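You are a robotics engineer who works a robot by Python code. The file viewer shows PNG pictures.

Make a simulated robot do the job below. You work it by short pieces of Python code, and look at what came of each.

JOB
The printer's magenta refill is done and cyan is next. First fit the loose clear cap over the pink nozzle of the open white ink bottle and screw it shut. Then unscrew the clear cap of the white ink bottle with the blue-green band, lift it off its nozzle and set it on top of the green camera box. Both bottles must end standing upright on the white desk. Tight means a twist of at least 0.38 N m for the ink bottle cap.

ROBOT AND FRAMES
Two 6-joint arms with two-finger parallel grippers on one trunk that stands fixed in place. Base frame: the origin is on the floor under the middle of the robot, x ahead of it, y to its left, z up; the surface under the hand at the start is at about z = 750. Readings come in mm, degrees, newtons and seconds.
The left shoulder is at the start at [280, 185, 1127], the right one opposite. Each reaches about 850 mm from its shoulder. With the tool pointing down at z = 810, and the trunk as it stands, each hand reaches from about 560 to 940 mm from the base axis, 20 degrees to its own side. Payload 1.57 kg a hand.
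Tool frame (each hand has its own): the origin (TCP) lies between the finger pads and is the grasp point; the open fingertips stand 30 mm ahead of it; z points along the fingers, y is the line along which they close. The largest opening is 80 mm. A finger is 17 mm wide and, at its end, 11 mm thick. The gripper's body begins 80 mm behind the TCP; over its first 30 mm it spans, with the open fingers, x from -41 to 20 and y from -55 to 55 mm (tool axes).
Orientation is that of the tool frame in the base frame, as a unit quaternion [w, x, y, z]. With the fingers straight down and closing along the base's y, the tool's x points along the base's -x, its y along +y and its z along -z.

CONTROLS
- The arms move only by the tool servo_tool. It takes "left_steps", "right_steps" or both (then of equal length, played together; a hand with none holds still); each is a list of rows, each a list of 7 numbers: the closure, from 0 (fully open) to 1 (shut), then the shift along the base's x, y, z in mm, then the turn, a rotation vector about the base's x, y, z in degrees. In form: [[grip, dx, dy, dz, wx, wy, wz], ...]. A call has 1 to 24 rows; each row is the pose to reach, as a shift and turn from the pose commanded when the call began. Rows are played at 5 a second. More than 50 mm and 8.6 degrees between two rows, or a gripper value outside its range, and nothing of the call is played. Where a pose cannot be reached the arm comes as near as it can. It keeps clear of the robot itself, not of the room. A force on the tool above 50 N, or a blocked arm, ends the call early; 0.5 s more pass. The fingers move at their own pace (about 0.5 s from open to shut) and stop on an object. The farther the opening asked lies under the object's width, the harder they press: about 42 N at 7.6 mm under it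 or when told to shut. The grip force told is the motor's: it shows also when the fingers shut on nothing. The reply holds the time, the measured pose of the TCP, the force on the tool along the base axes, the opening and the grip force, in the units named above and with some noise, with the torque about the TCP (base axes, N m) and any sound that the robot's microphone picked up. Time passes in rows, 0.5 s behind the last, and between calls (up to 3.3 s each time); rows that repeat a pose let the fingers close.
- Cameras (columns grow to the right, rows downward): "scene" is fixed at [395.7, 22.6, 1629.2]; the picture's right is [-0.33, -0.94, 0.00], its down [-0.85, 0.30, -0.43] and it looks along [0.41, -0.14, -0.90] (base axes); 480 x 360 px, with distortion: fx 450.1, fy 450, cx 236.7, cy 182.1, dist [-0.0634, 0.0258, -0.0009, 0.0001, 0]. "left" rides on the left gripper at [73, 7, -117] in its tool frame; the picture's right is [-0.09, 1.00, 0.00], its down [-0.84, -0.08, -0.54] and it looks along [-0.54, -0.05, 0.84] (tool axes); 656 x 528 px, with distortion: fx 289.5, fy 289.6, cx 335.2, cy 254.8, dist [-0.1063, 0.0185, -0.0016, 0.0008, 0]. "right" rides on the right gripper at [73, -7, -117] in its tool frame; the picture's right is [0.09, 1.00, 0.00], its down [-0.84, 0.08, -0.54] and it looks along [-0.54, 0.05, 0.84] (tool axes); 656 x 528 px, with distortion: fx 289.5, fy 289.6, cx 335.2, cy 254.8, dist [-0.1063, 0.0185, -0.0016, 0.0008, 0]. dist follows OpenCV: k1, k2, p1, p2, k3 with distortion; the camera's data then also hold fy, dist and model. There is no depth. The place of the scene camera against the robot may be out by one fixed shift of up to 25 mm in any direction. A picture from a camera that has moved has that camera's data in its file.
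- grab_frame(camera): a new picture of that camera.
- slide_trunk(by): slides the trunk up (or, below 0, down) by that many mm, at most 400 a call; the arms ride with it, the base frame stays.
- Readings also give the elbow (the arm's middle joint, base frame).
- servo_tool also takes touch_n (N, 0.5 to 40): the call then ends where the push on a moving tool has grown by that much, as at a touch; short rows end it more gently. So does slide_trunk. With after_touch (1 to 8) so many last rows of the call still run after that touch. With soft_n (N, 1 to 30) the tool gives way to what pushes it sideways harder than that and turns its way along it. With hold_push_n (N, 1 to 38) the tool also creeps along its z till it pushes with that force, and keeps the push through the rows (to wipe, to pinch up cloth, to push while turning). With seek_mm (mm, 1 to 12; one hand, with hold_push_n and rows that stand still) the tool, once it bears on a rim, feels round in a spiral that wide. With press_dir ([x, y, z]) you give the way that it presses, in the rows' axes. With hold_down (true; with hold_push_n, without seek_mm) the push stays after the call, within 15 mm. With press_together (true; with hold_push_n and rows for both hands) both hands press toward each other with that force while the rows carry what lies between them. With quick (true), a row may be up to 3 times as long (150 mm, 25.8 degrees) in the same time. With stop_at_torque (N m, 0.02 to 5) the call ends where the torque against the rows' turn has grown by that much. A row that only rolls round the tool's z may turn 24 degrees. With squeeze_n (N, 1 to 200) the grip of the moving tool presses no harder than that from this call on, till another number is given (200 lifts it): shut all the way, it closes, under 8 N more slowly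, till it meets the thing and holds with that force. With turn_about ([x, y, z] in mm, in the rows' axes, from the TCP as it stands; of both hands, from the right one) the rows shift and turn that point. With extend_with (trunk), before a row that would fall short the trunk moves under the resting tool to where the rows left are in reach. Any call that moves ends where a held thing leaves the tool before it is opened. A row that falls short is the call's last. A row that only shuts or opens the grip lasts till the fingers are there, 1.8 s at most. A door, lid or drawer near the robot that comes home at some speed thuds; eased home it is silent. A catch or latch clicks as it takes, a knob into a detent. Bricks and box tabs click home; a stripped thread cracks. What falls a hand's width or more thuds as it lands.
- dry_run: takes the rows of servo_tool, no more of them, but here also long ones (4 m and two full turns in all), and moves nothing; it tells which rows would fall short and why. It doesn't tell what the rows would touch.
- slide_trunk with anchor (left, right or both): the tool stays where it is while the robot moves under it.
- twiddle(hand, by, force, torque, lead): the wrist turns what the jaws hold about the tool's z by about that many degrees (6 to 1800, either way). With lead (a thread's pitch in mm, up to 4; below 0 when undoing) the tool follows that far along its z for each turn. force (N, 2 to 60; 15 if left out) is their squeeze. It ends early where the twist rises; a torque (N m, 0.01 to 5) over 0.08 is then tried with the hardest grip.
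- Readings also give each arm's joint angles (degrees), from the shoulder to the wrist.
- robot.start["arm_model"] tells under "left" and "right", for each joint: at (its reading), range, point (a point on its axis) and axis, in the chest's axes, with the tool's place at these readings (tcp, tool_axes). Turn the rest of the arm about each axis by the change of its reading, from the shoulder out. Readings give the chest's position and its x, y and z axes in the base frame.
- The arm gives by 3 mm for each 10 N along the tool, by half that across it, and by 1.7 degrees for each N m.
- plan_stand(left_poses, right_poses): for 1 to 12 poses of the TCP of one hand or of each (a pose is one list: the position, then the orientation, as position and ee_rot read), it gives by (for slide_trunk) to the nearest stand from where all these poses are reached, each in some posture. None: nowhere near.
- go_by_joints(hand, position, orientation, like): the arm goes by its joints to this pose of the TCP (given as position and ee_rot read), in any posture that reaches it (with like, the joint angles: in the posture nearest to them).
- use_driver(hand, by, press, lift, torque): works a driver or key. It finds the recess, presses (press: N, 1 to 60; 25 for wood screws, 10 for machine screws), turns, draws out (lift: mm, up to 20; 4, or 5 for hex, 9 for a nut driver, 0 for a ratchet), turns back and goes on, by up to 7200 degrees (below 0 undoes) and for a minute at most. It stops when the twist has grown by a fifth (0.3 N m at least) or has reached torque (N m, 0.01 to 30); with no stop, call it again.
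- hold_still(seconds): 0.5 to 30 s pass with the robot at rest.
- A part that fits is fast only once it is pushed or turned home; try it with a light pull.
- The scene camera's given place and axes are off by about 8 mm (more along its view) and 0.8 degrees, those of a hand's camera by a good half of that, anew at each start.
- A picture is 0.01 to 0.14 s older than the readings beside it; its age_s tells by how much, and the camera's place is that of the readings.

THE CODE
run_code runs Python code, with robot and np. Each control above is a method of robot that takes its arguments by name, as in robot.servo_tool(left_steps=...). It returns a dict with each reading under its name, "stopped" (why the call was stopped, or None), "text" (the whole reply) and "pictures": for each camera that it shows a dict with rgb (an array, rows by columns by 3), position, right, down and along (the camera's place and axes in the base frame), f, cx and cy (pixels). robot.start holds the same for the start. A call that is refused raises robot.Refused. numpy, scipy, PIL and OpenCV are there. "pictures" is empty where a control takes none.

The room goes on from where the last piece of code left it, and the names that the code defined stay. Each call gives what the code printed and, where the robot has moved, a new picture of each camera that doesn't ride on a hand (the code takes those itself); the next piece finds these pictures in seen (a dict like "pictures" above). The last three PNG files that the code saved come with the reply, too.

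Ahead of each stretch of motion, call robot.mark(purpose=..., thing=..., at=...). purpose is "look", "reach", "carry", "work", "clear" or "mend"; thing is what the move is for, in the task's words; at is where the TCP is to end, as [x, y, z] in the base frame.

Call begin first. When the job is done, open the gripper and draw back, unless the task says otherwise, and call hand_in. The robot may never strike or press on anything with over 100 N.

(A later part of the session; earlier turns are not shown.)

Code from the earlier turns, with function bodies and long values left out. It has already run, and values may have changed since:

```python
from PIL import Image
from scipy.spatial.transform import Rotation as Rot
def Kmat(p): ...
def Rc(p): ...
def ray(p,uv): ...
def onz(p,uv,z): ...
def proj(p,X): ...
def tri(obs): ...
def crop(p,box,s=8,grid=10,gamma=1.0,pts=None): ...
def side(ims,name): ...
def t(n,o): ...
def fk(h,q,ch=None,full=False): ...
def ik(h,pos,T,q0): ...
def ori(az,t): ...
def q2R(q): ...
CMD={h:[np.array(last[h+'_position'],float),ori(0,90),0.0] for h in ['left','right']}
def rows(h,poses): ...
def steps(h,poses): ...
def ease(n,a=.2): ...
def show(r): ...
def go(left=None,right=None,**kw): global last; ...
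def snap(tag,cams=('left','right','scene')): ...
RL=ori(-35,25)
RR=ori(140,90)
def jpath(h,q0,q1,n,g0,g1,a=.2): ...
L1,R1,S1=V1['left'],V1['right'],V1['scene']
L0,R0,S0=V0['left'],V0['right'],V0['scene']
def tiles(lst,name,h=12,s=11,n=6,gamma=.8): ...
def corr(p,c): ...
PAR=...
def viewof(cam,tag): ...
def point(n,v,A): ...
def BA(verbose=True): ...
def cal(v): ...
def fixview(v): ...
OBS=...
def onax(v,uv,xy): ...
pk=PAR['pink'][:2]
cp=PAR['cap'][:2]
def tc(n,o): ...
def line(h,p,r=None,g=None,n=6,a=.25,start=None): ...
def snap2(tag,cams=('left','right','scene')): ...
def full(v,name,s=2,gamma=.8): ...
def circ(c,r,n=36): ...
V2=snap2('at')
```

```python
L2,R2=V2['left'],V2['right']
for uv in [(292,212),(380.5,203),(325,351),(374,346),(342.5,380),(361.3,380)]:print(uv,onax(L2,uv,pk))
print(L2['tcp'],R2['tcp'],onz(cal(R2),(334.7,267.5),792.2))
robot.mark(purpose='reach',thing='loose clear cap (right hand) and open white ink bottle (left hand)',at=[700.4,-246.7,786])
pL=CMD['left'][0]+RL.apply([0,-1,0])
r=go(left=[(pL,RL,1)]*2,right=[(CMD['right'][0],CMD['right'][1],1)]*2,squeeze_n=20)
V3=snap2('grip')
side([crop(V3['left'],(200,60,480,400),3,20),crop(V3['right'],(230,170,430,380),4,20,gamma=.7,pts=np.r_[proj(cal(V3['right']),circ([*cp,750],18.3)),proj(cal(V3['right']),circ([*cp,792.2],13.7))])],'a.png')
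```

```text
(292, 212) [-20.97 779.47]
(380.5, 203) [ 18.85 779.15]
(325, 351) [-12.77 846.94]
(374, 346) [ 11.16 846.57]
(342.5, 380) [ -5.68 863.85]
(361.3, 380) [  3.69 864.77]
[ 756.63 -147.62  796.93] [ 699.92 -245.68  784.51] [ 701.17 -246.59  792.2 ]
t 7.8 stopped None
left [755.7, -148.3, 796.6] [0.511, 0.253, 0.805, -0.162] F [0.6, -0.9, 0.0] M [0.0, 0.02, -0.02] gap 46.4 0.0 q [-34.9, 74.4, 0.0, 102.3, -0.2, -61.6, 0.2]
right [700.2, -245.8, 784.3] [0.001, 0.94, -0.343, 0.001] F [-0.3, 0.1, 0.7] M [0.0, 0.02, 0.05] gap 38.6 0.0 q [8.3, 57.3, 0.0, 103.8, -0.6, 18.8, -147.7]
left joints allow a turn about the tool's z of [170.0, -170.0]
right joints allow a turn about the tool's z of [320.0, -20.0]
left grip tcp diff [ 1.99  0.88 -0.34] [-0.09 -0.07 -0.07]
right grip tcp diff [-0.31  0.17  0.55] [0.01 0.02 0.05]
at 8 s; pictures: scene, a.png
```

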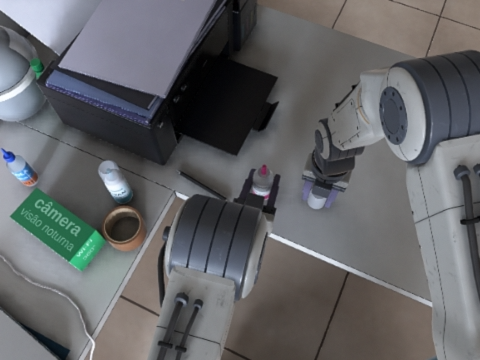

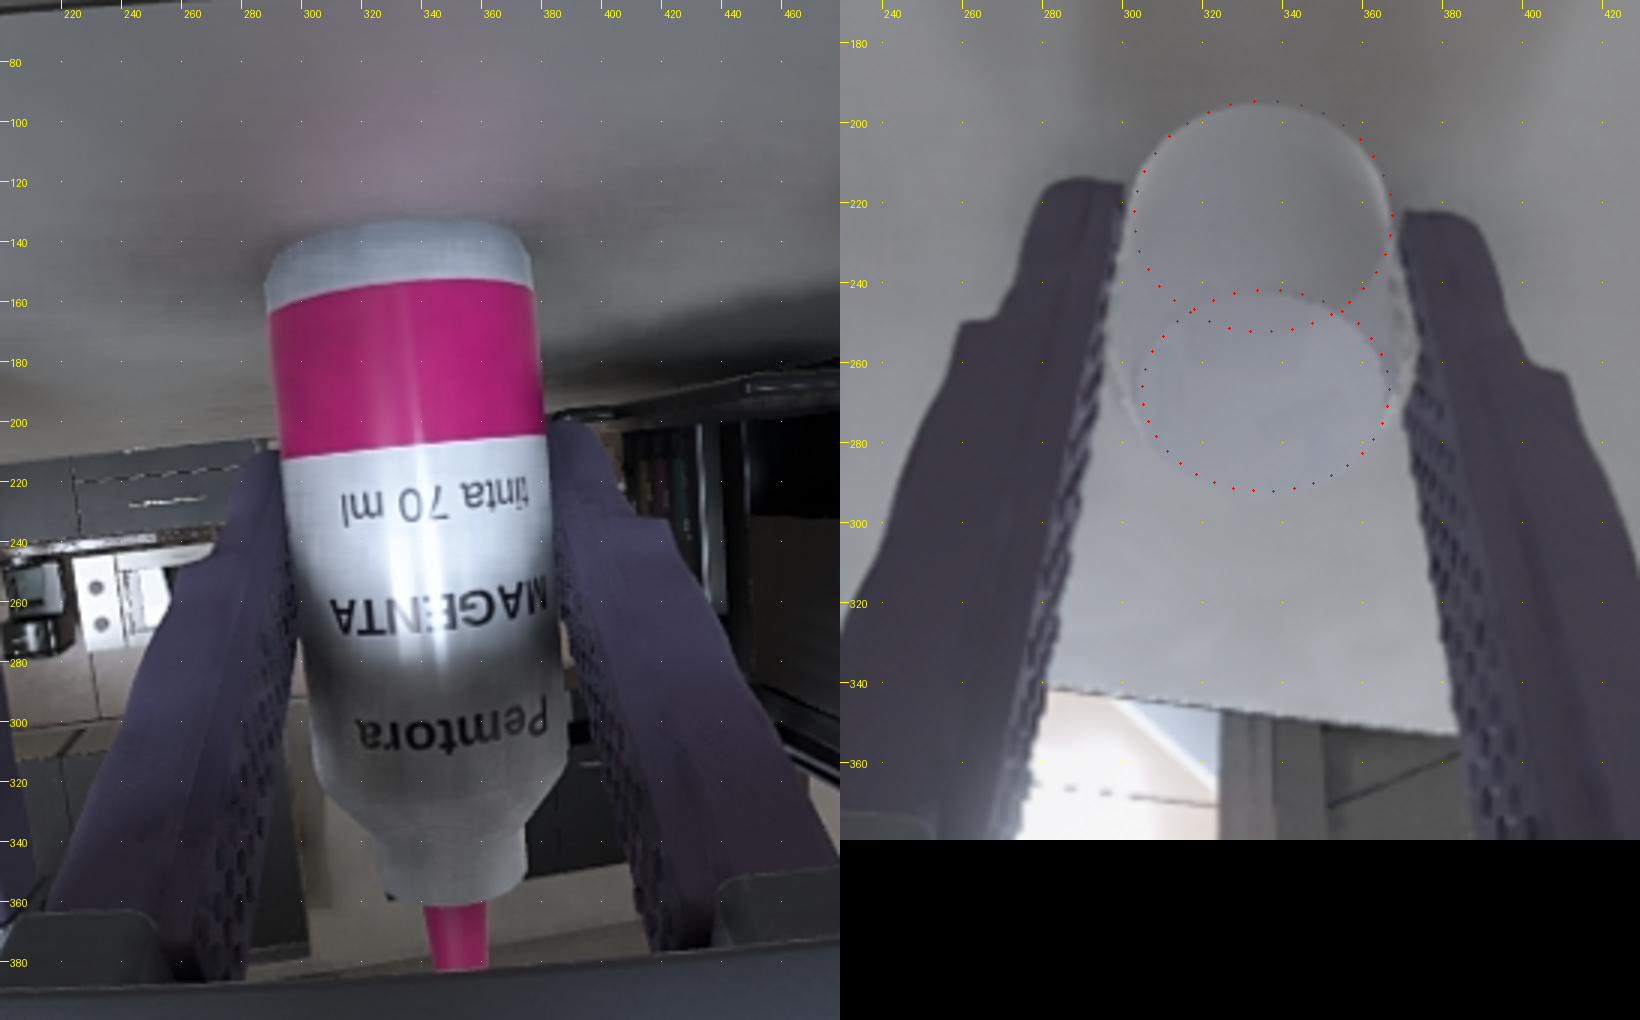

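```python
r=robot.hold_still(seconds=0.5);last=r;show(r)
V3=snap2('grip2')
side([crop(V3['left'],(200,60,480,400),3,20),crop(V3['right'],(230,170,430,380),4,20,gamma=.7,pts=np.r_[proj(cal(V3['right']),circ([*cp,750],18.3)),proj(cal(V3['right']),circ([*cp,792.2],13.7))])],'a.png')
```

```text
t 8.7 stopped None
left [756.2, -148.7, 795.3] [0.511, 0.253, 0.805, -0.162] F [-0.4, -0.5, 1.0] M [-0.02, -0.02, 0.0] gap 38.2 17.1 q [-34.9, 74.5, 0.0, 102.3, -0.2, -61.7, 0.2]
right [700.3, -245.9, 784.3] [0.001, 0.94, -0.343, 0.001] F [-0.1, 0.1, 0.3] M [0.01, -0.04, 0.02] gap 35.9 20.5 q [8.3, 57.3, 0.0, 103.8, -0.6, 18.8, -147.7]
left_mean force [0.31, -0.05, 0.58]
right_mean force [-0.13, -0.03, 0.54]
left grip2 tcp diff [1.63 1.35 0.95] [-0.08 -0.07 -0.06]
right grip2 tcp diff [-0.42  0.27  0.56] [0.01 0.02 0.05]
at 9 s; pictures: scene, a.png
```

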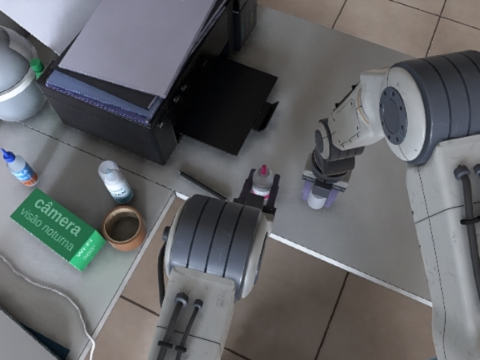

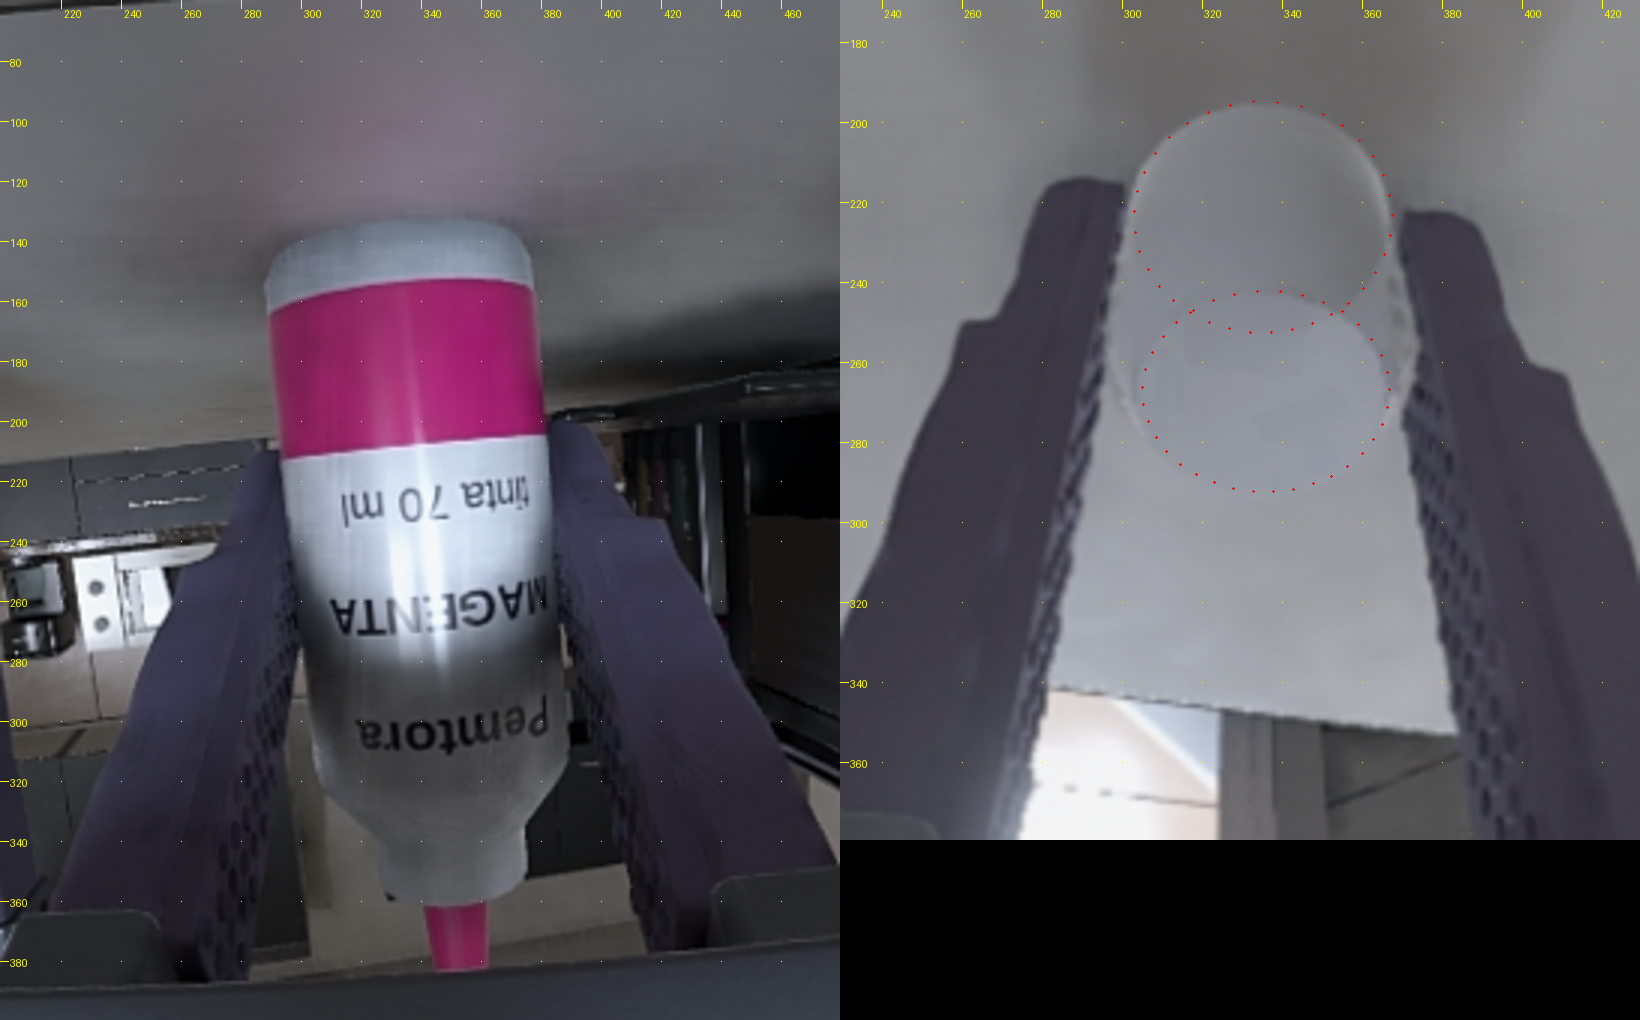

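```python
from math import comb
def bez(h,pts,n,r=None,g=None,a=.25,start=None):
    p0,r0,g0=CMD[h] if start is None else start
    r=r0 if r is None else r;g=g0 if g is None else g
    rv=(r*r0.inv()).as_rotvec();C=np.array([p0]+list(pts),float);d=len(C)-1
    tt=np.linspace(0,1,400);B=sum(comb(d,i)*((tt**i*(1-tt)**(d-i))[:,None])*C[i] for i in range(d+1))
    sl=np.r_[0,np.cumsum(np.linalg.norm(np.diff(B,axis=0),axis=1))];sl/=sl[-1]
    return [(np.array([np.interp(s,sl,B[:,k]) for k in range(3)]),Rot.from_rotvec(rv*s)*r0,float(np.clip(g0+(g-g0)*s,0,1))) for s in ease(n,a)]
robot.mark(purpose='carry',thing='loose clear cap, over the pink nozzle',at=[755.6,-147.1,916])
pr=bez('right',[[700.4,-246.7,900],[725,-200,945],[755.6,-147.1,916]],11)
print(steps('right',pr))
r=go(right=pr)
V4=snap2('over')
R4=V4['right'];pk2=np.array([756.3,-147.9])
side([crop(V4['left'],(200,160,480,400),3,20),crop(R4,(270,160,400,320),6,10,gamma=.7,pts=np.r_[proj(cal(R4),circ([*pk2,872.4],3.6,12)),proj(cal(R4),circ([*pk2,846.5],11.7)),proj(cal(R4),circ([*pk2,779.3],19.7))])],'a.png')
```

```text
(np.float64(25.7357217058015), np.float64(0.0))
t 11.5 stopped None
left [756.2, -148.8, 795.3] [0.511, 0.253, 0.805, -0.163] F [-0.1, -0.2, 0.4] M [-0.04, -0.02, -0.01] gap 38.2 17.7 q [-34.9, 74.5, 0.0, 102.3, -0.2, -61.7, 0.2]
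right [755.2, -147.9, 915.6] [0.0, 0.94, -0.342, -0.002] F [-0.7, 0.5, 0.8] M [-0.03, -0.01, 0.01] gap 33.6 20.4 q [-4.5, 44.9, 0.0, 93.3, 0.1, 42.0, -135.6]
right joints allow a turn about the tool's z of [300.0, -30.0]
left over tcp diff [1.52 1.34 0.98] [-0.01 -0.1  -0.01]
right over tcp diff [ 0.54  0.58 -0.32] [-0.08  0.05  0.09]
at 11 s; pictures: scene, a.png
```

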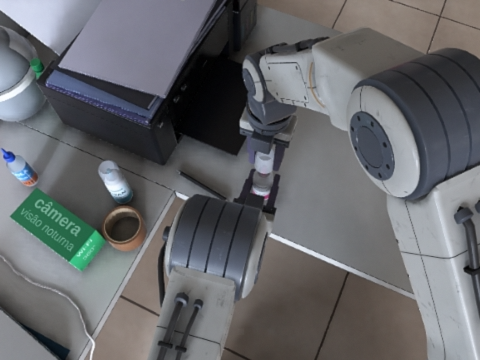

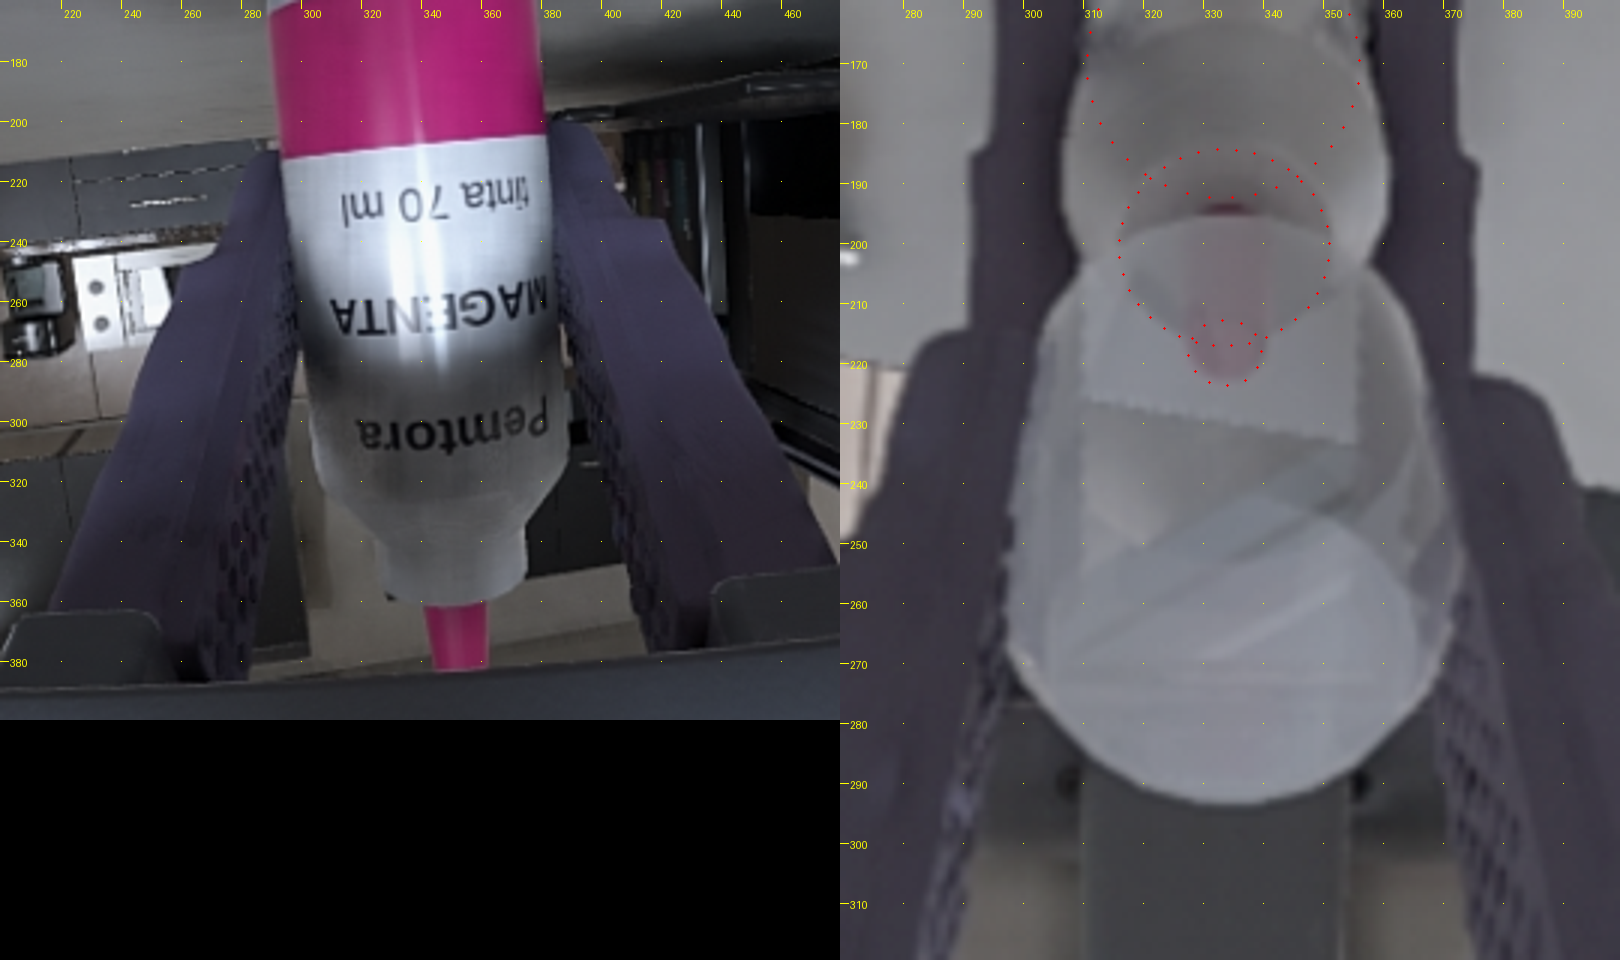

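```python
robot.mark(purpose='carry',thing='loose clear cap, down onto the neck of the open bottle',at=[755.9,-147.0,878])
zs=[909,902,896,891,887,884,882,880,878.5,877,875.5,874,872.5]
pr=[(np.array([755.9,-147.0,z]),RR,1) for z in zs]
r=go(right=pr,touch_n=3)
V5=snap2('seat')
R5=V5['right']
side([crop(V5['left'],(270,270,430,400),5,10),crop(R5,(270,160,400,320),6,10,gamma=.7,pts=np.r_[proj(cal(R5),circ([*pk2,872.4],3.6,12)),proj(cal(R5),circ([*pk2,846.5],11.7))])],'a.png')
```

```text
t 14.3 stopped stopped in row 11 (right hand): the force on the tool changed by as much as was asked; the commanded pose now lies on the row's line, as far along as the tool got
left [756.2, -148.5, 794.9] [0.511, 0.253, 0.805, -0.161] F [0.9, 0.3, 0.9] M [0.06, 0.02, 0.05] gap 38.2 16.9 q [-34.9, 74.5, 0.0, 102.3, -0.1, -61.6, 0.1]
right [755.6, -146.7, 878.4] [0.001, 0.94, -0.342, -0.001] F [0.4, 0.0, 0.4] M [-0.03, 0.06, -0.01] gap 33.6 21.3 q [-4.6, 49.4, 0.0, 93.1, -0.1, 37.7, -135.3]
right joints allow a turn about the tool's z of [300.0, -30.0]
stopped in row 11 (right hand) the force on the tool changed by as much as was asked; the commanded pose now lies on the row's line, as far along as the tool got
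left seat tcp diff [1.52 1.39 1.01] [-0.02 -0.03 -0.13]
right seat tcp diff [-0.39  0.31 -0.77] [-0.01  0.13  0.1 ]
at 14 s; pictures: scene, a.png
```

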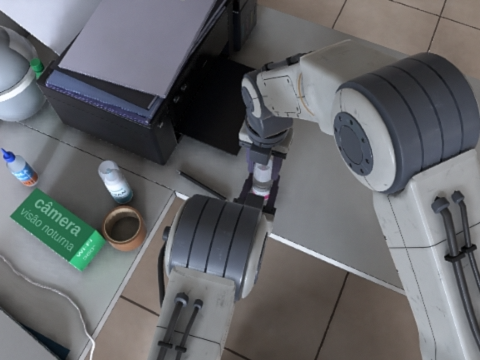

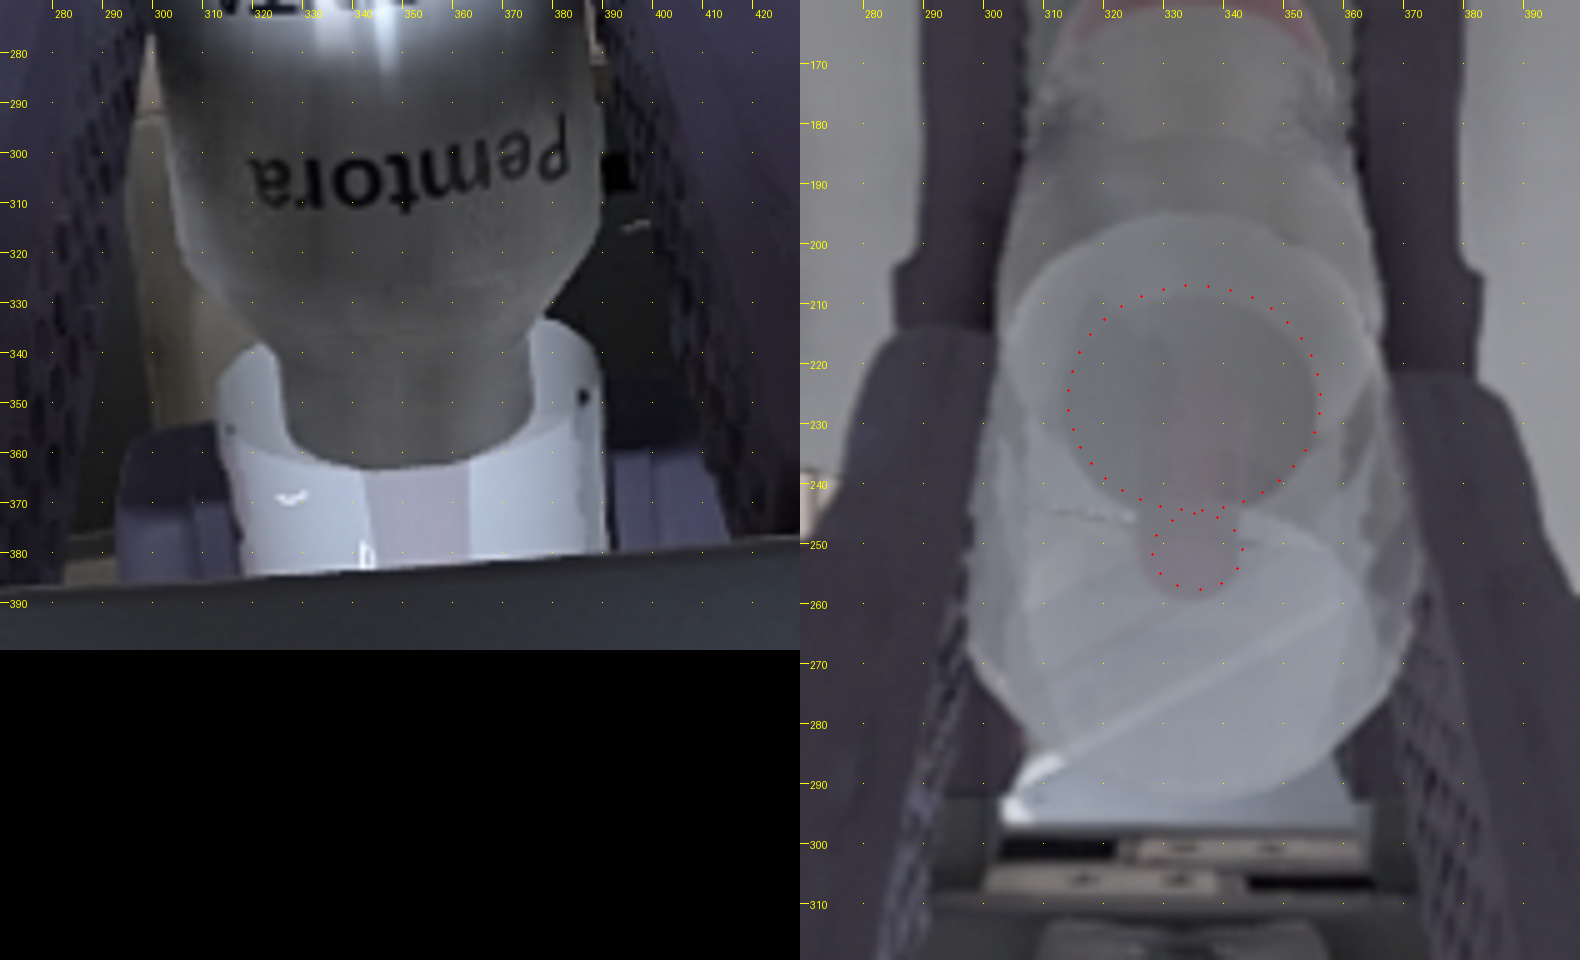

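```python
robot.mark(purpose='work',thing='screw the clear cap shut on the pink-nozzle bottle',at=[755.9,-147.0,875])
ang=-295*ease(24,.1)
r=robot.servo_tool(right_steps=[[1,0,0,0,0,0,float(a)] for a in ang],hold_push_n=4,stop_at_torque=0.25);last=r;show(r)
V6=snap2('turn1')
side([crop(V6['left'],(250,120,450,400),3,20),crop(V6['right'],(230,130,440,340),4,20,gamma=.7)],'a.png')
```

```text
t 17.8 stopped stopped in row 15 (right hand): the torque grew by the amount asked; the commanded pose is now the measured one
left [756.2, -148.3, 794.9] [0.51, 0.254, 0.806, -0.162] F [2.2, -1.0, -1.2] M [0.06, -0.02, 0.26] gap 38.4 18.8 q [-34.9, 74.4, 0.0, 102.3, -0.1, -61.4, 0.1]
right [755.7, -146.9, 876.6] [0.002, 0.229, 0.974, -0.001] F [-1.3, 0.7, 2.0] M [0.1, 0.06, -0.26] gap 33.5 21.4 q [-4.6, 49.5, 0.0, 93.6, -0.2, 36.7, 31.2]
right joints allow a turn about the tool's z of [140.0, -200.0]
stopped in row 15 (right hand) the torque grew by the amount asked; the commanded pose is now the measured one
left turn1 tcp diff [2.87 1.3  0.72] [-0.01 -0.06  0.02]
right turn1 tcp diff [-0.2   0.68 -0.27] [-0.03 -0.09  0.38]
at 18 s; pictures: scene, a.png
```

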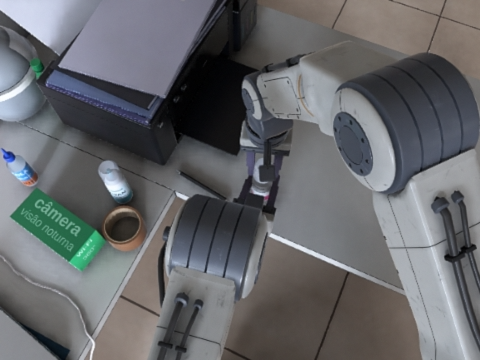

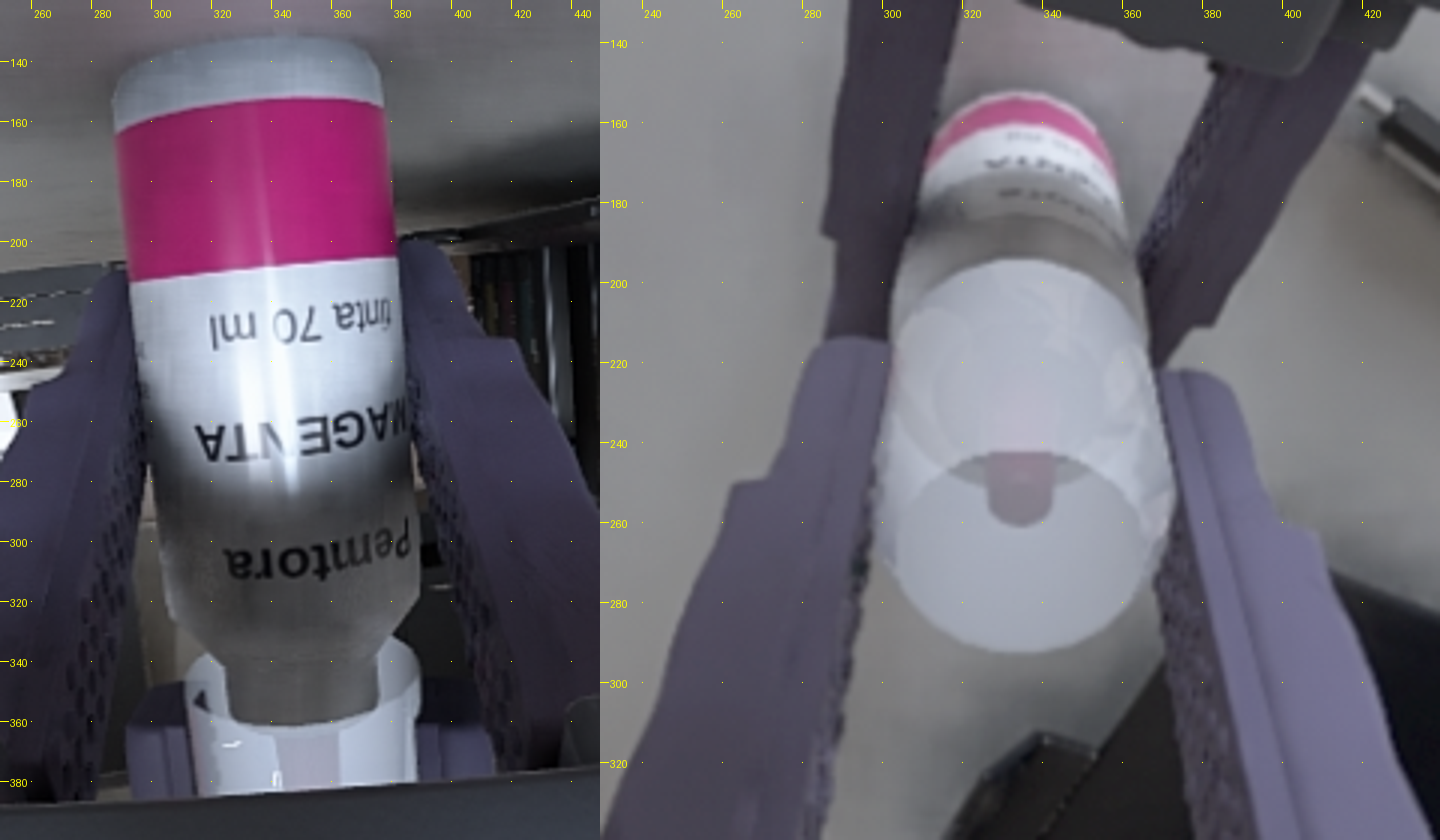

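```python
robot.mark(purpose='work',thing='tighten the clear cap on the pink-nozzle bottle',at=[755.7,-146.9,876.5])
ang=[0,0]+list(-0.6*np.arange(1,23))
r=robot.servo_tool(right_steps=[[1,0,0,0,0,0,float(a)] for a in ang],left_steps=[[1,0,0,0,0,0,0]]*24,squeeze_n=36,stop_at_torque=0.7);last=r;show(r)
V7=snap2('turn2')
side([crop(V7['left'],(250,120,450,400),3,20),crop(V7['right'],(230,130,440,340),4,20,gamma=.7)],'a.png')
```

```text
t 23.0 stopped None
left [756.1, -148.2, 794.9] [0.508, 0.262, 0.803, -0.167] F [1.3, -0.2, 1.1] M [-0.06, 0.02, -0.47] gap 38.0 31.8 q [-34.2, 74.4, 0.0, 102.3, -2.2, -61.4, 0.3]
right [756.0, -146.9, 876.5] [0.002, 0.314, 0.949, -0.002] F [-1.8, 0.4, 0.8] M [0.17, 0.1, 0.43] gap 33.4 32.8 q [-4.7, 49.5, 0.0, 93.5, -0.6, 36.8, 41.8]
left joints allow a turn about the tool's z of [170.0, -170.0]
right joints allow a turn about the tool's z of [130.0, -210.0]
left turn2 tcp diff [ 2.14  1.35 -0.09] [ 0.12 -0.06 -0.06]
right turn2 tcp diff [-0.25  1.11 -0.02] [-0.1  -0.15  0.08]
at 23 s; pictures: scene, a.png
```

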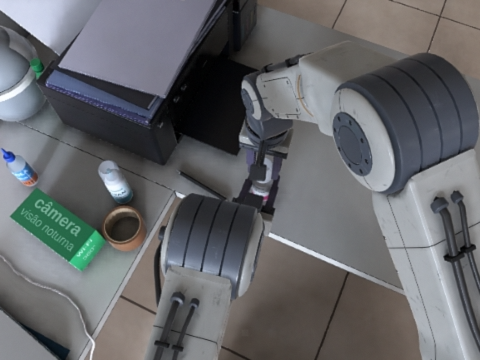

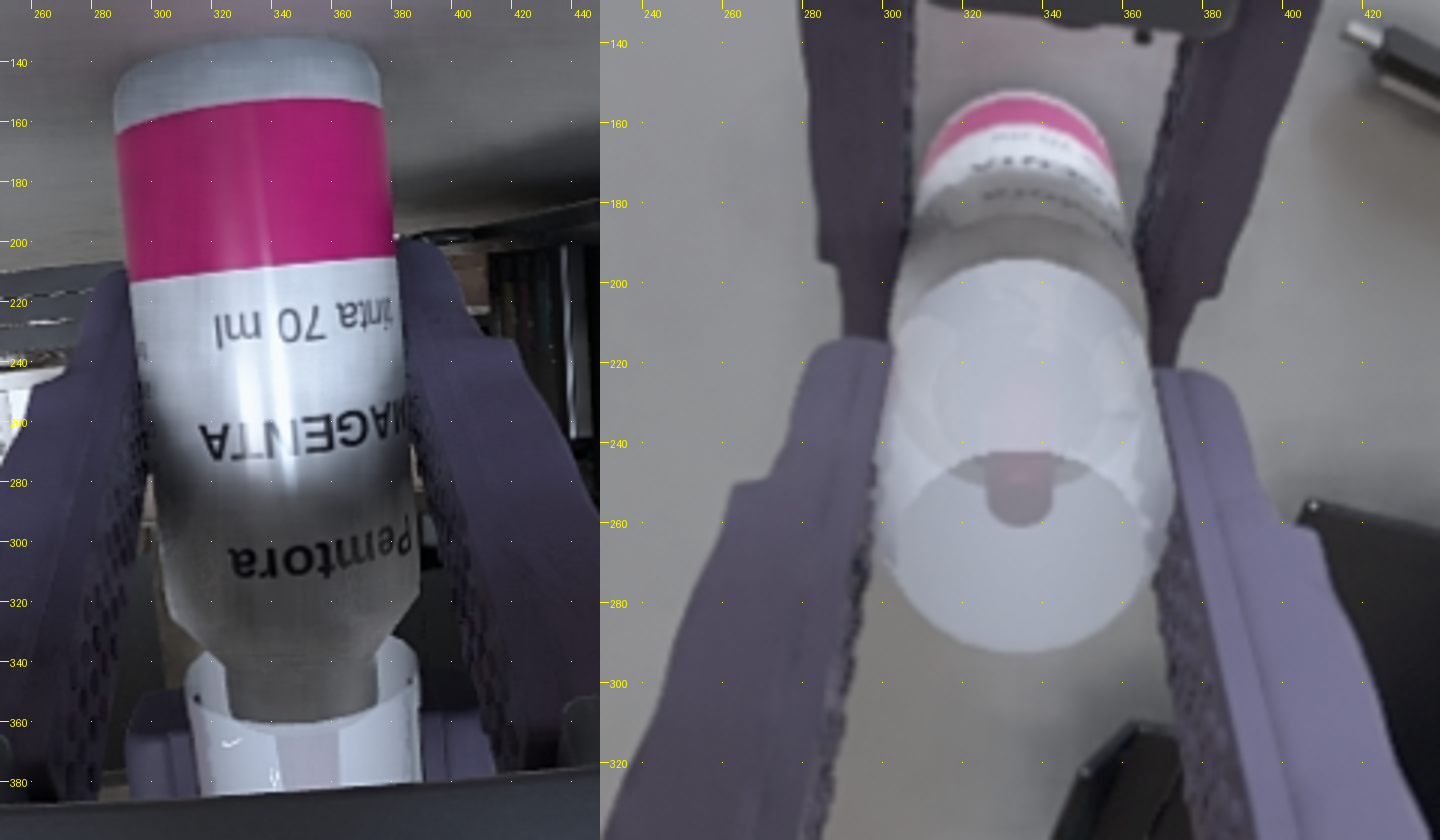

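```python
ang=list(-0.6*np.arange(1,9))
r=robot.servo_tool(right_steps=[[1,0,0,0,0,0,float(a)] for a in ang],stop_at_torque=0.14);last=r;show(r)
V8=snap2('turn3')
side([crop(V8['left'],(250,120,450,400),3,20),crop(V8['right'],(230,130,440,340),4,20,gamma=.7)],'a.png')
full(V8['right'],'b.png')
```

```text
t 25.2 stopped None
left [756.0, -147.3, 794.9] [0.507, 0.263, 0.803, -0.168] F [0.8, 0.1, 0.3] M [-0.05, 0.04, -0.48] gap 38.2 31.1 q [-34.1, 74.3, 0.0, 102.4, -2.4, -61.3, 0.3]
right [757.6, -148.0, 876.7] [0.002, 0.361, 0.933, -0.002] F [-1.7, 0.5, 0.9] M [0.07, 0.06, 0.5] gap 33.4 32.4 q [-4.7, 49.6, 0.0, 93.3, -0.5, 37.0, 47.2]
right joints allow a turn about the tool's z of [120.0, -220.0]
left turn3 tcp diff [ 1.63  0.82 -0.74] [-0.01 -0.08  0.03]
right turn3 tcp diff [-1.57  1.51  0.5 ] [-0.07 -0.09  0.22]
at 25 s; pictures: scene, a.png, b.png
```

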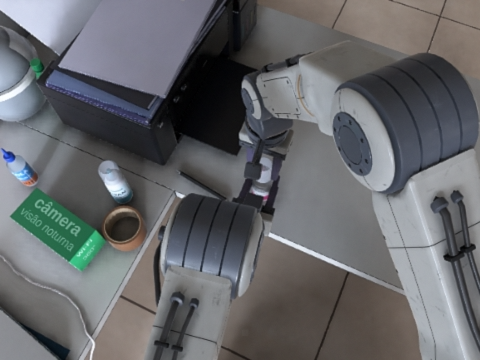

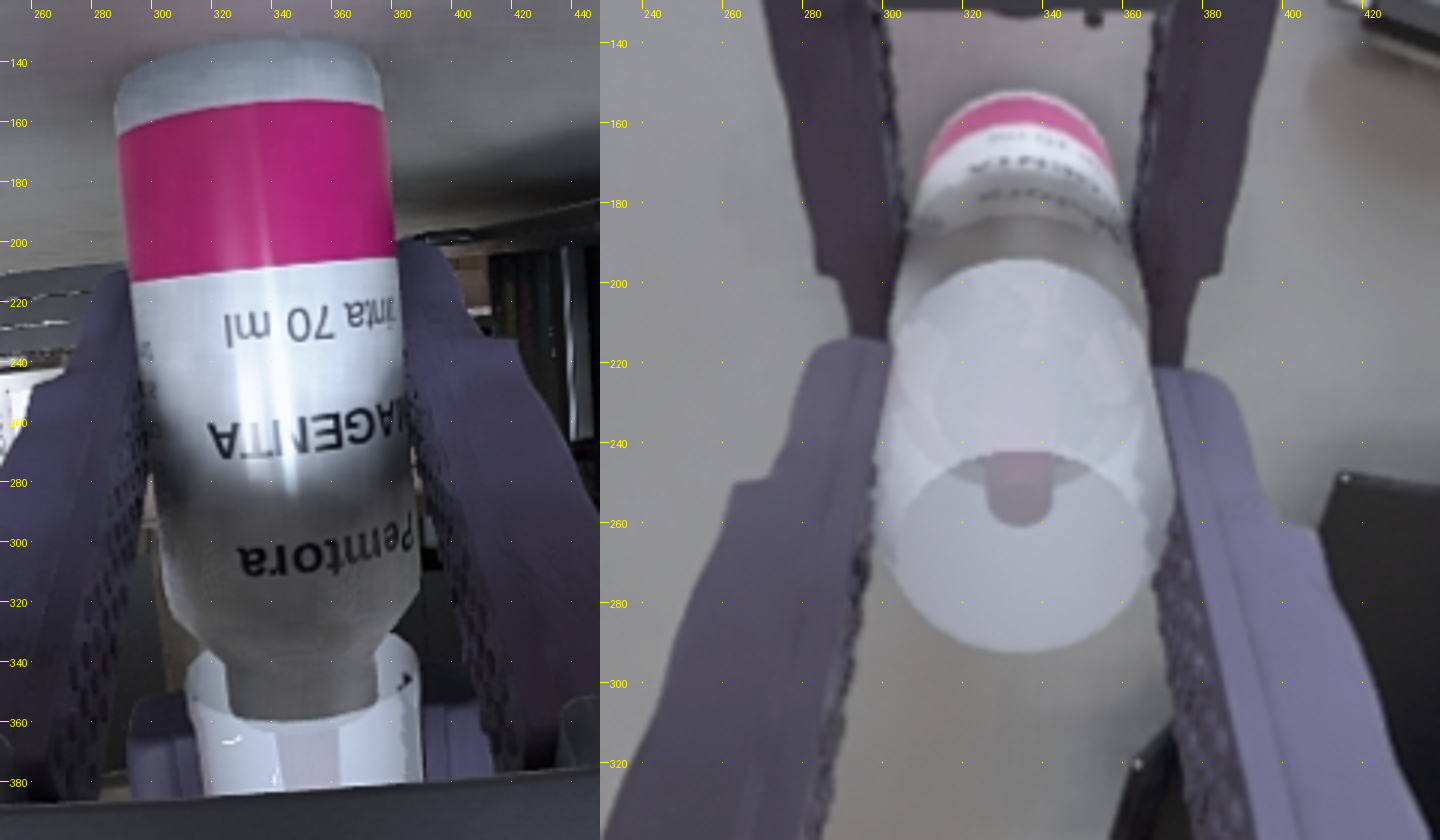

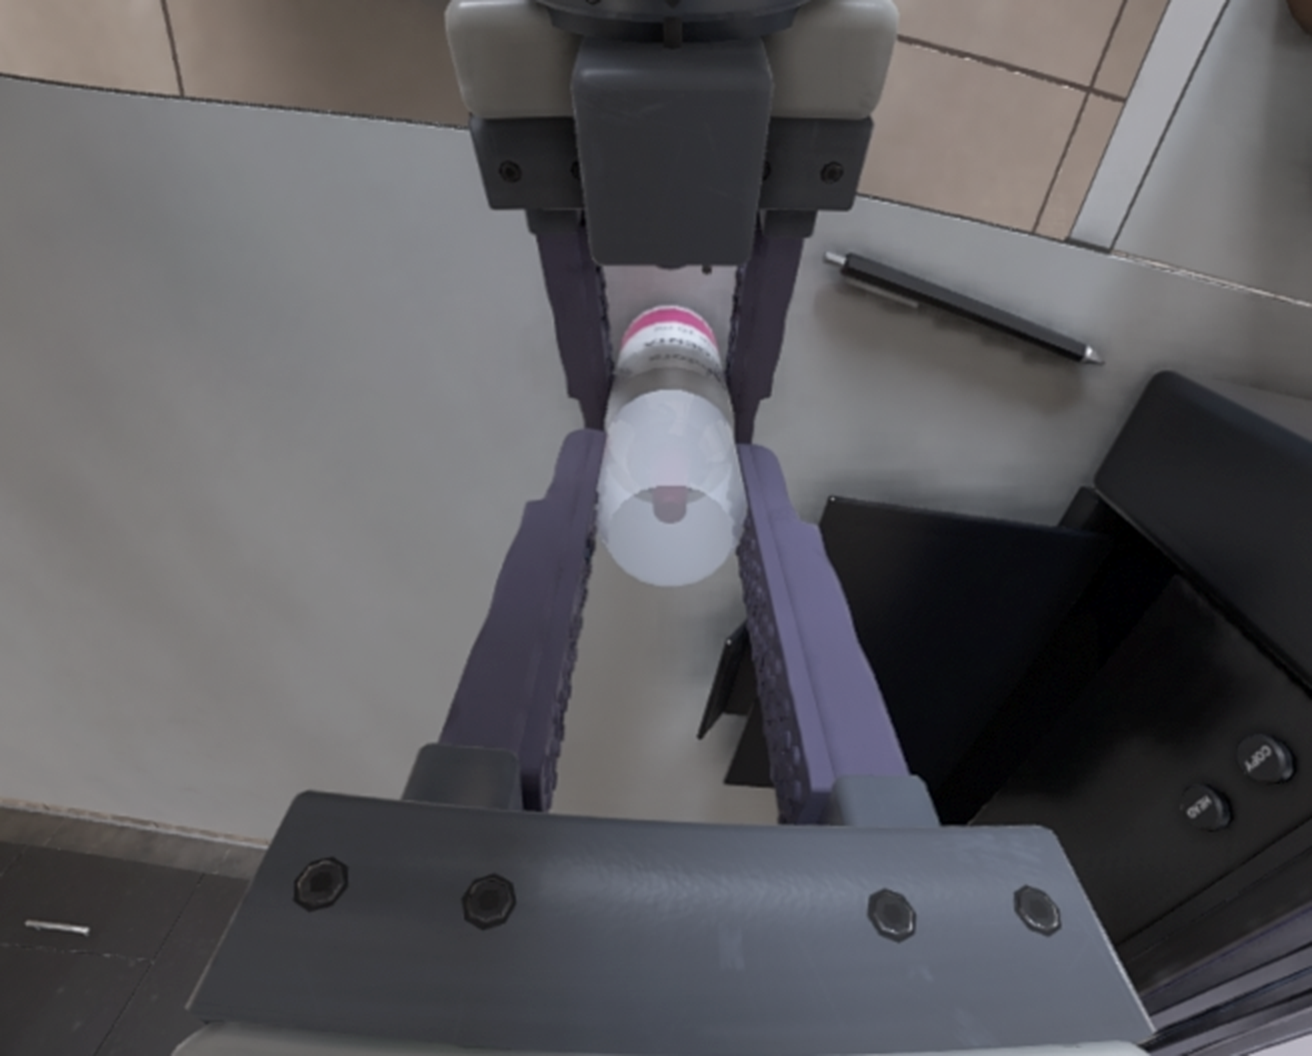

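```python
from scipy.spatial import cKDTree
def sync():
    for h in ['left','right']: CMD[h]=[np.array(last[h+'_position'],float),q2R(last[h+'_ee_rot']),CMD[h][2]]
sync()
CMD['right'][0]=np.array([755.8,-146.9,876.5]);CMD['right'][1]=ori(-44,90)
CMD['left'][0]=np.array([756.2,-147.9,795.]);CMD['left'][1]=RL
R8=V8['right']
def box(lo,hi,st=8):
    g=[np.linspace(a,b,max(2,int((b-a)/st)+1)) for a,b in zip(lo,hi)]
    return np.array(np.meshgrid(*g)).reshape(3,-1).T
def handpts(h,p,r,g):
    w=40*(1-g) if g<.55 else 18;sg=1 if h=='left' else -1
    pts=[box([-8.5,w,0],[8.5,w+12,30]),box([-8.5,-w-12,0],[8.5,-w,30]),box([-9,w,-80],[9,w+16,0]),box([-9,-w-16,-80],[9,-w,0]),box([-22,-56,-135],[22,56,-80]),box([-42,-20,-135],[0,20,-80]),box([-45,-45,-170],[45,45,-135]),box([52,7*sg-20,-150],[95,7*sg+20,-105]),box([20,-10,-165],[80,10,-135])]
    return p+r.apply(np.vstack(pts))
def cyl(c,r,z0,z1):return np.vstack([circ([*c,z],rr,24) for z in np.linspace(z0,z1,10) for rr in (r,r/2)])
def obox(c,u,v,z0,z1):
    B=box([0,0,z0],[np.linalg.norm(u),np.linalg.norm(v),z1],10);u=np.array(u)/np.linalg.norm(u);v=np.array(v)/np.linalg.norm(v)
    return np.c_[np.array(c)+B[:,:1]*u+B[:,1:2]*v,B[:,2]]
cy=np.array([848.5,126.8])
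OB={'pink':cyl(pk2,20,750,884),'cyan':cyl(cy,20,750,883),'tape':cyl([767.9,139.3],39.5,750,796),'printer':obox([887,29],[186,187],[280,-275],750,945),'box':obox([762.6,184.2],[127,93.6],[-44,60.4],750,824),'glue':cyl([950,312],16,750,890)}
OT={k:cKDTree(v) for k,v in OB.items()}
def check(pl,pr,every=1):
    q={h:np.array(last[h+'_joint angles'],float) for h in ['left','right']}
    for i,(a,b) in enumerate(zip(pl,pr)):
        Hs={};A={};s=''
        for h,(p,r,g) in(('left',a),('right',b)):
            q[h],e=ik(h,p,r,q[h]);J=fk(h,q[h],full=True)[2]
            Hs[h]=handpts(h,p,r,g)
            A[h]=np.vstack([np.c_[np.linspace(J[1],J[3],12),np.full(12,65)],np.c_[np.linspace(J[3],J[5],12),np.linspace(70,45,12)],np.c_[np.linspace(J[5],J[6],4),np.full(4,48)]])
            ds={k:min(T.query(Hs[h])[0].min(),(T.query(A[h][:,:3])[0]-A[h][:,3]).min()) for k,T in OT.items()};ks=sorted(ds,key=ds.get)[:2]
            s+=f" {h[0]} {p.round()} "+' '.join(f'{k}:{ds[k]:.0f}' for k in ks)+f" zmin {Hs[h][:,2].min():.0f} j5,6 {q[h][4]:.0f},{q[h][5]:.0f} |"
        Tl,Tr=cKDTree(Hs['left']),cKDTree(Hs['right'])
        d=[Tl.query(Hs['right'])[0].min(),(Tl.query(A['right'][:,:3])[0]-A['right'][:,3]).min(),(Tr.query(A['left'][:,:3])[0]-A['left'][:,3]).min(),(np.linalg.norm(A['left'][:,None,:3]-A['right'][None,:,:3],axis=2)-A['left'][:,None,3]-A['right'][None,:,3]).min()]
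        if i%every==0 or i==len(pl)-1:print(i,s,'self',np.round(d))
    return q
p0=CMD['right'][0];r0=CMD['right'][1]
pr1=[(p0,r0,.45),(p0,r0,.3),(p0,r0,.3)]+line('right',p0+[0,0,68],n=7,start=(p0,r0,.3))
p0=CMD['left'][0]
pl1=[(p0,RL,1),(p0,RL,.4),(p0,RL,.25),(p0,RL,.25)]+line('left',p0-RL.apply([0,0,85]),n=6,start=(p0,RL,.25))
q=check(pl1,pr1,3)
RC=ori(33,27);holdC=np.array([*cy,802]);preRC=holdC-80*RC.apply([0,0,1])
LC=ori(-147,90);preLC=np.array([*cy,945])
qL2,e=ik('left',preLC,LC,[-6,60,0,50,0,60,-141]);print(qL2,e)
qR2,e=ik('right',preRC,RC,[-28,70,0,100,0,-60,0]);print(qR2,e)
def jp2(h,q0,q1,ss,g0,g1,bump=np.zeros(3),pe=None):
    out=[]
    for s in ss:
        p,r=fk(h,q0+(q1-q0)*s);out.append((p+np.array(bump)*np.sin(np.pi*s),r,g0+(g1-g0)*s))
    return out
pl2=jp2('left',q['left'],qL2,np.r_[ease(22,.15),1,1],.25,.28,[0,0,25])
pr2=jp2('right',q['right'],qR2,np.r_[np.zeros(6),ease(18,.3)],.3,.27,[0,0,10])
check(pl1[-1:]+pl2,pr1[-1:]+pr2,2)
```

```text
0  l [ 756. -148.  795.] pink:2 tape:152 zmin 753 j5,6 -0,-62 | r [ 756. -147.  876.] pink:2 printer:162 zmin 846 j5,6 0,37 | self [ 32. 124.  68.  51.]
3  l [ 756. -148.  795.] pink:10 tape:152 zmin 753 j5,6 -0,-62 | r [ 756. -147.  880.] pink:8 printer:162 zmin 850 j5,6 0,38 | self [ 35. 127.  69.  52.]
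6  l [ 725. -126.  813.] pink:11 tape:152 zmin 771 j5,6 -0,-69 | r [ 756. -147.  917.] pink:8 printer:169 zmin 887 j5,6 0,42 | self [ 68. 161.  94.  54.]
9  l [ 693. -104.  831.] pink:35 tape:155 zmin 789 j5,6 -0,-75 | r [ 756. -147.  944.] pink:31 printer:173 zmin 914 j5,6 0,45 | self [ 93. 188. 111.  55.]
[  -5.79   57.56    0.     59.87   -0.     62.58 -141.21] 4.467772555472038e-06
[-25.76  66.1    0.   108.38  -7.66 -57.52   0.83] 3.7186421608659268e-06
0  l [ 693. -104.  831.] pink:35 tape:155 zmin 789 j5,6 -0,-75 | r [ 756. -147.  944.] pink:31 printer:173 zmin 914 j5,6 0,45 | self [ 93. 188. 111.  55.]
2  l [ 704. -101.  827.] pink:26 tape:147 zmin 790 j5,6 -0,-71 | r [ 756. -147.  944.] pink:31 printer:173 zmin 914 j5,6 0,45 | self [ 96. 184. 109.  57.]
4  l [736. -92. 820.] pink:7 tape:125 zmin 786 j5,6 -0,-57 | r [ 756. -147.  944.] pink:31 printer:173 zmin 914 j5,6 0,45 | self [ 87. 165.  99.  65.]
6  l [769. -76. 818.] pink:13 tape:88 zmin 776 j5,6 -0,-42 | r [ 756. -147.  944.] pink:31 printer:173 zmin 914 j5,6 0,45 | self [ 61. 138.  78.  77.]
8  l [798. -57. 821.] pink:46 printer:79 zmin 775 j5,6 -0,-27 | r [ 762. -142.  938.] pink:23 printer:165 zmin 907 j5,6 -0,43 | self [ 45. 106.  51.  86.]
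10  l [822. -33. 830.] printer:48 cyan:58 zmin 781 j5,6 -0,-12 | r [ 778. -125.  919.] pink:2 printer:142 zmin 885 j5,6 -1,34 | self [31. 70. 29. 69.]
12  l [841.  -6. 843.] printer:21 cyan:50 zmin 796 j5,6 -0,3 | r [800. -95. 893.] pink:6 printer:102 zmin 856 j5,6 -2,19 | self [ 8. 37.  9. 32.]
14  l [854.  24. 860.] printer:3 cyan:67 zmin 816 j5,6 -0,18 | r [817. -57. 871.] pink:35 printer:63 zmin 833 j5,6 -2,3 | self [ 7. 29. 11. 26.]
16  l [860.  55. 882.] printer:2 cyan:26 zmin 842 j5,6 -0,32 | r [823. -16. 855.] printer:43 pink:45 zmin 818 j5,6 -5,-13 | self [17. 50. 35. 52.]
18  l [859.  88. 908.] cyan:1 printer:17 zmin 873 j5,6 -0,46 | r [819.  25. 844.] cyan:36 printer:41 zmin 811 j5,6 -6,-30 | self [44. 84. 89. 77.]
20  l [852. 117. 935.] cyan:21 printer:41 zmin 904 j5,6 -0,58 | r [806.  61. 839.] cyan:19 tape:24 zmin 812 j5,6 -7,-45 | self [ 74. 128. 151.  75.]
22  l [849. 127. 945.] cyan:33 printer:51 zmin 915 j5,6 -0,63 | r [794.  82. 838.] tape:21 cyan:26 zmin 805 j5,6 -7,-54 | self [ 88. 151. 174.  71.]
24  l [849. 127. 945.] cyan:33 printer:51 zmin 915 j5,6 -0,63 | r [789.  88. 838.] tape:21 cyan:31 zmin 801 j5,6 -8,-58 | self [ 88. 155. 177.  69.]
at 25 s; pictures: none, as the robot has not moved
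```

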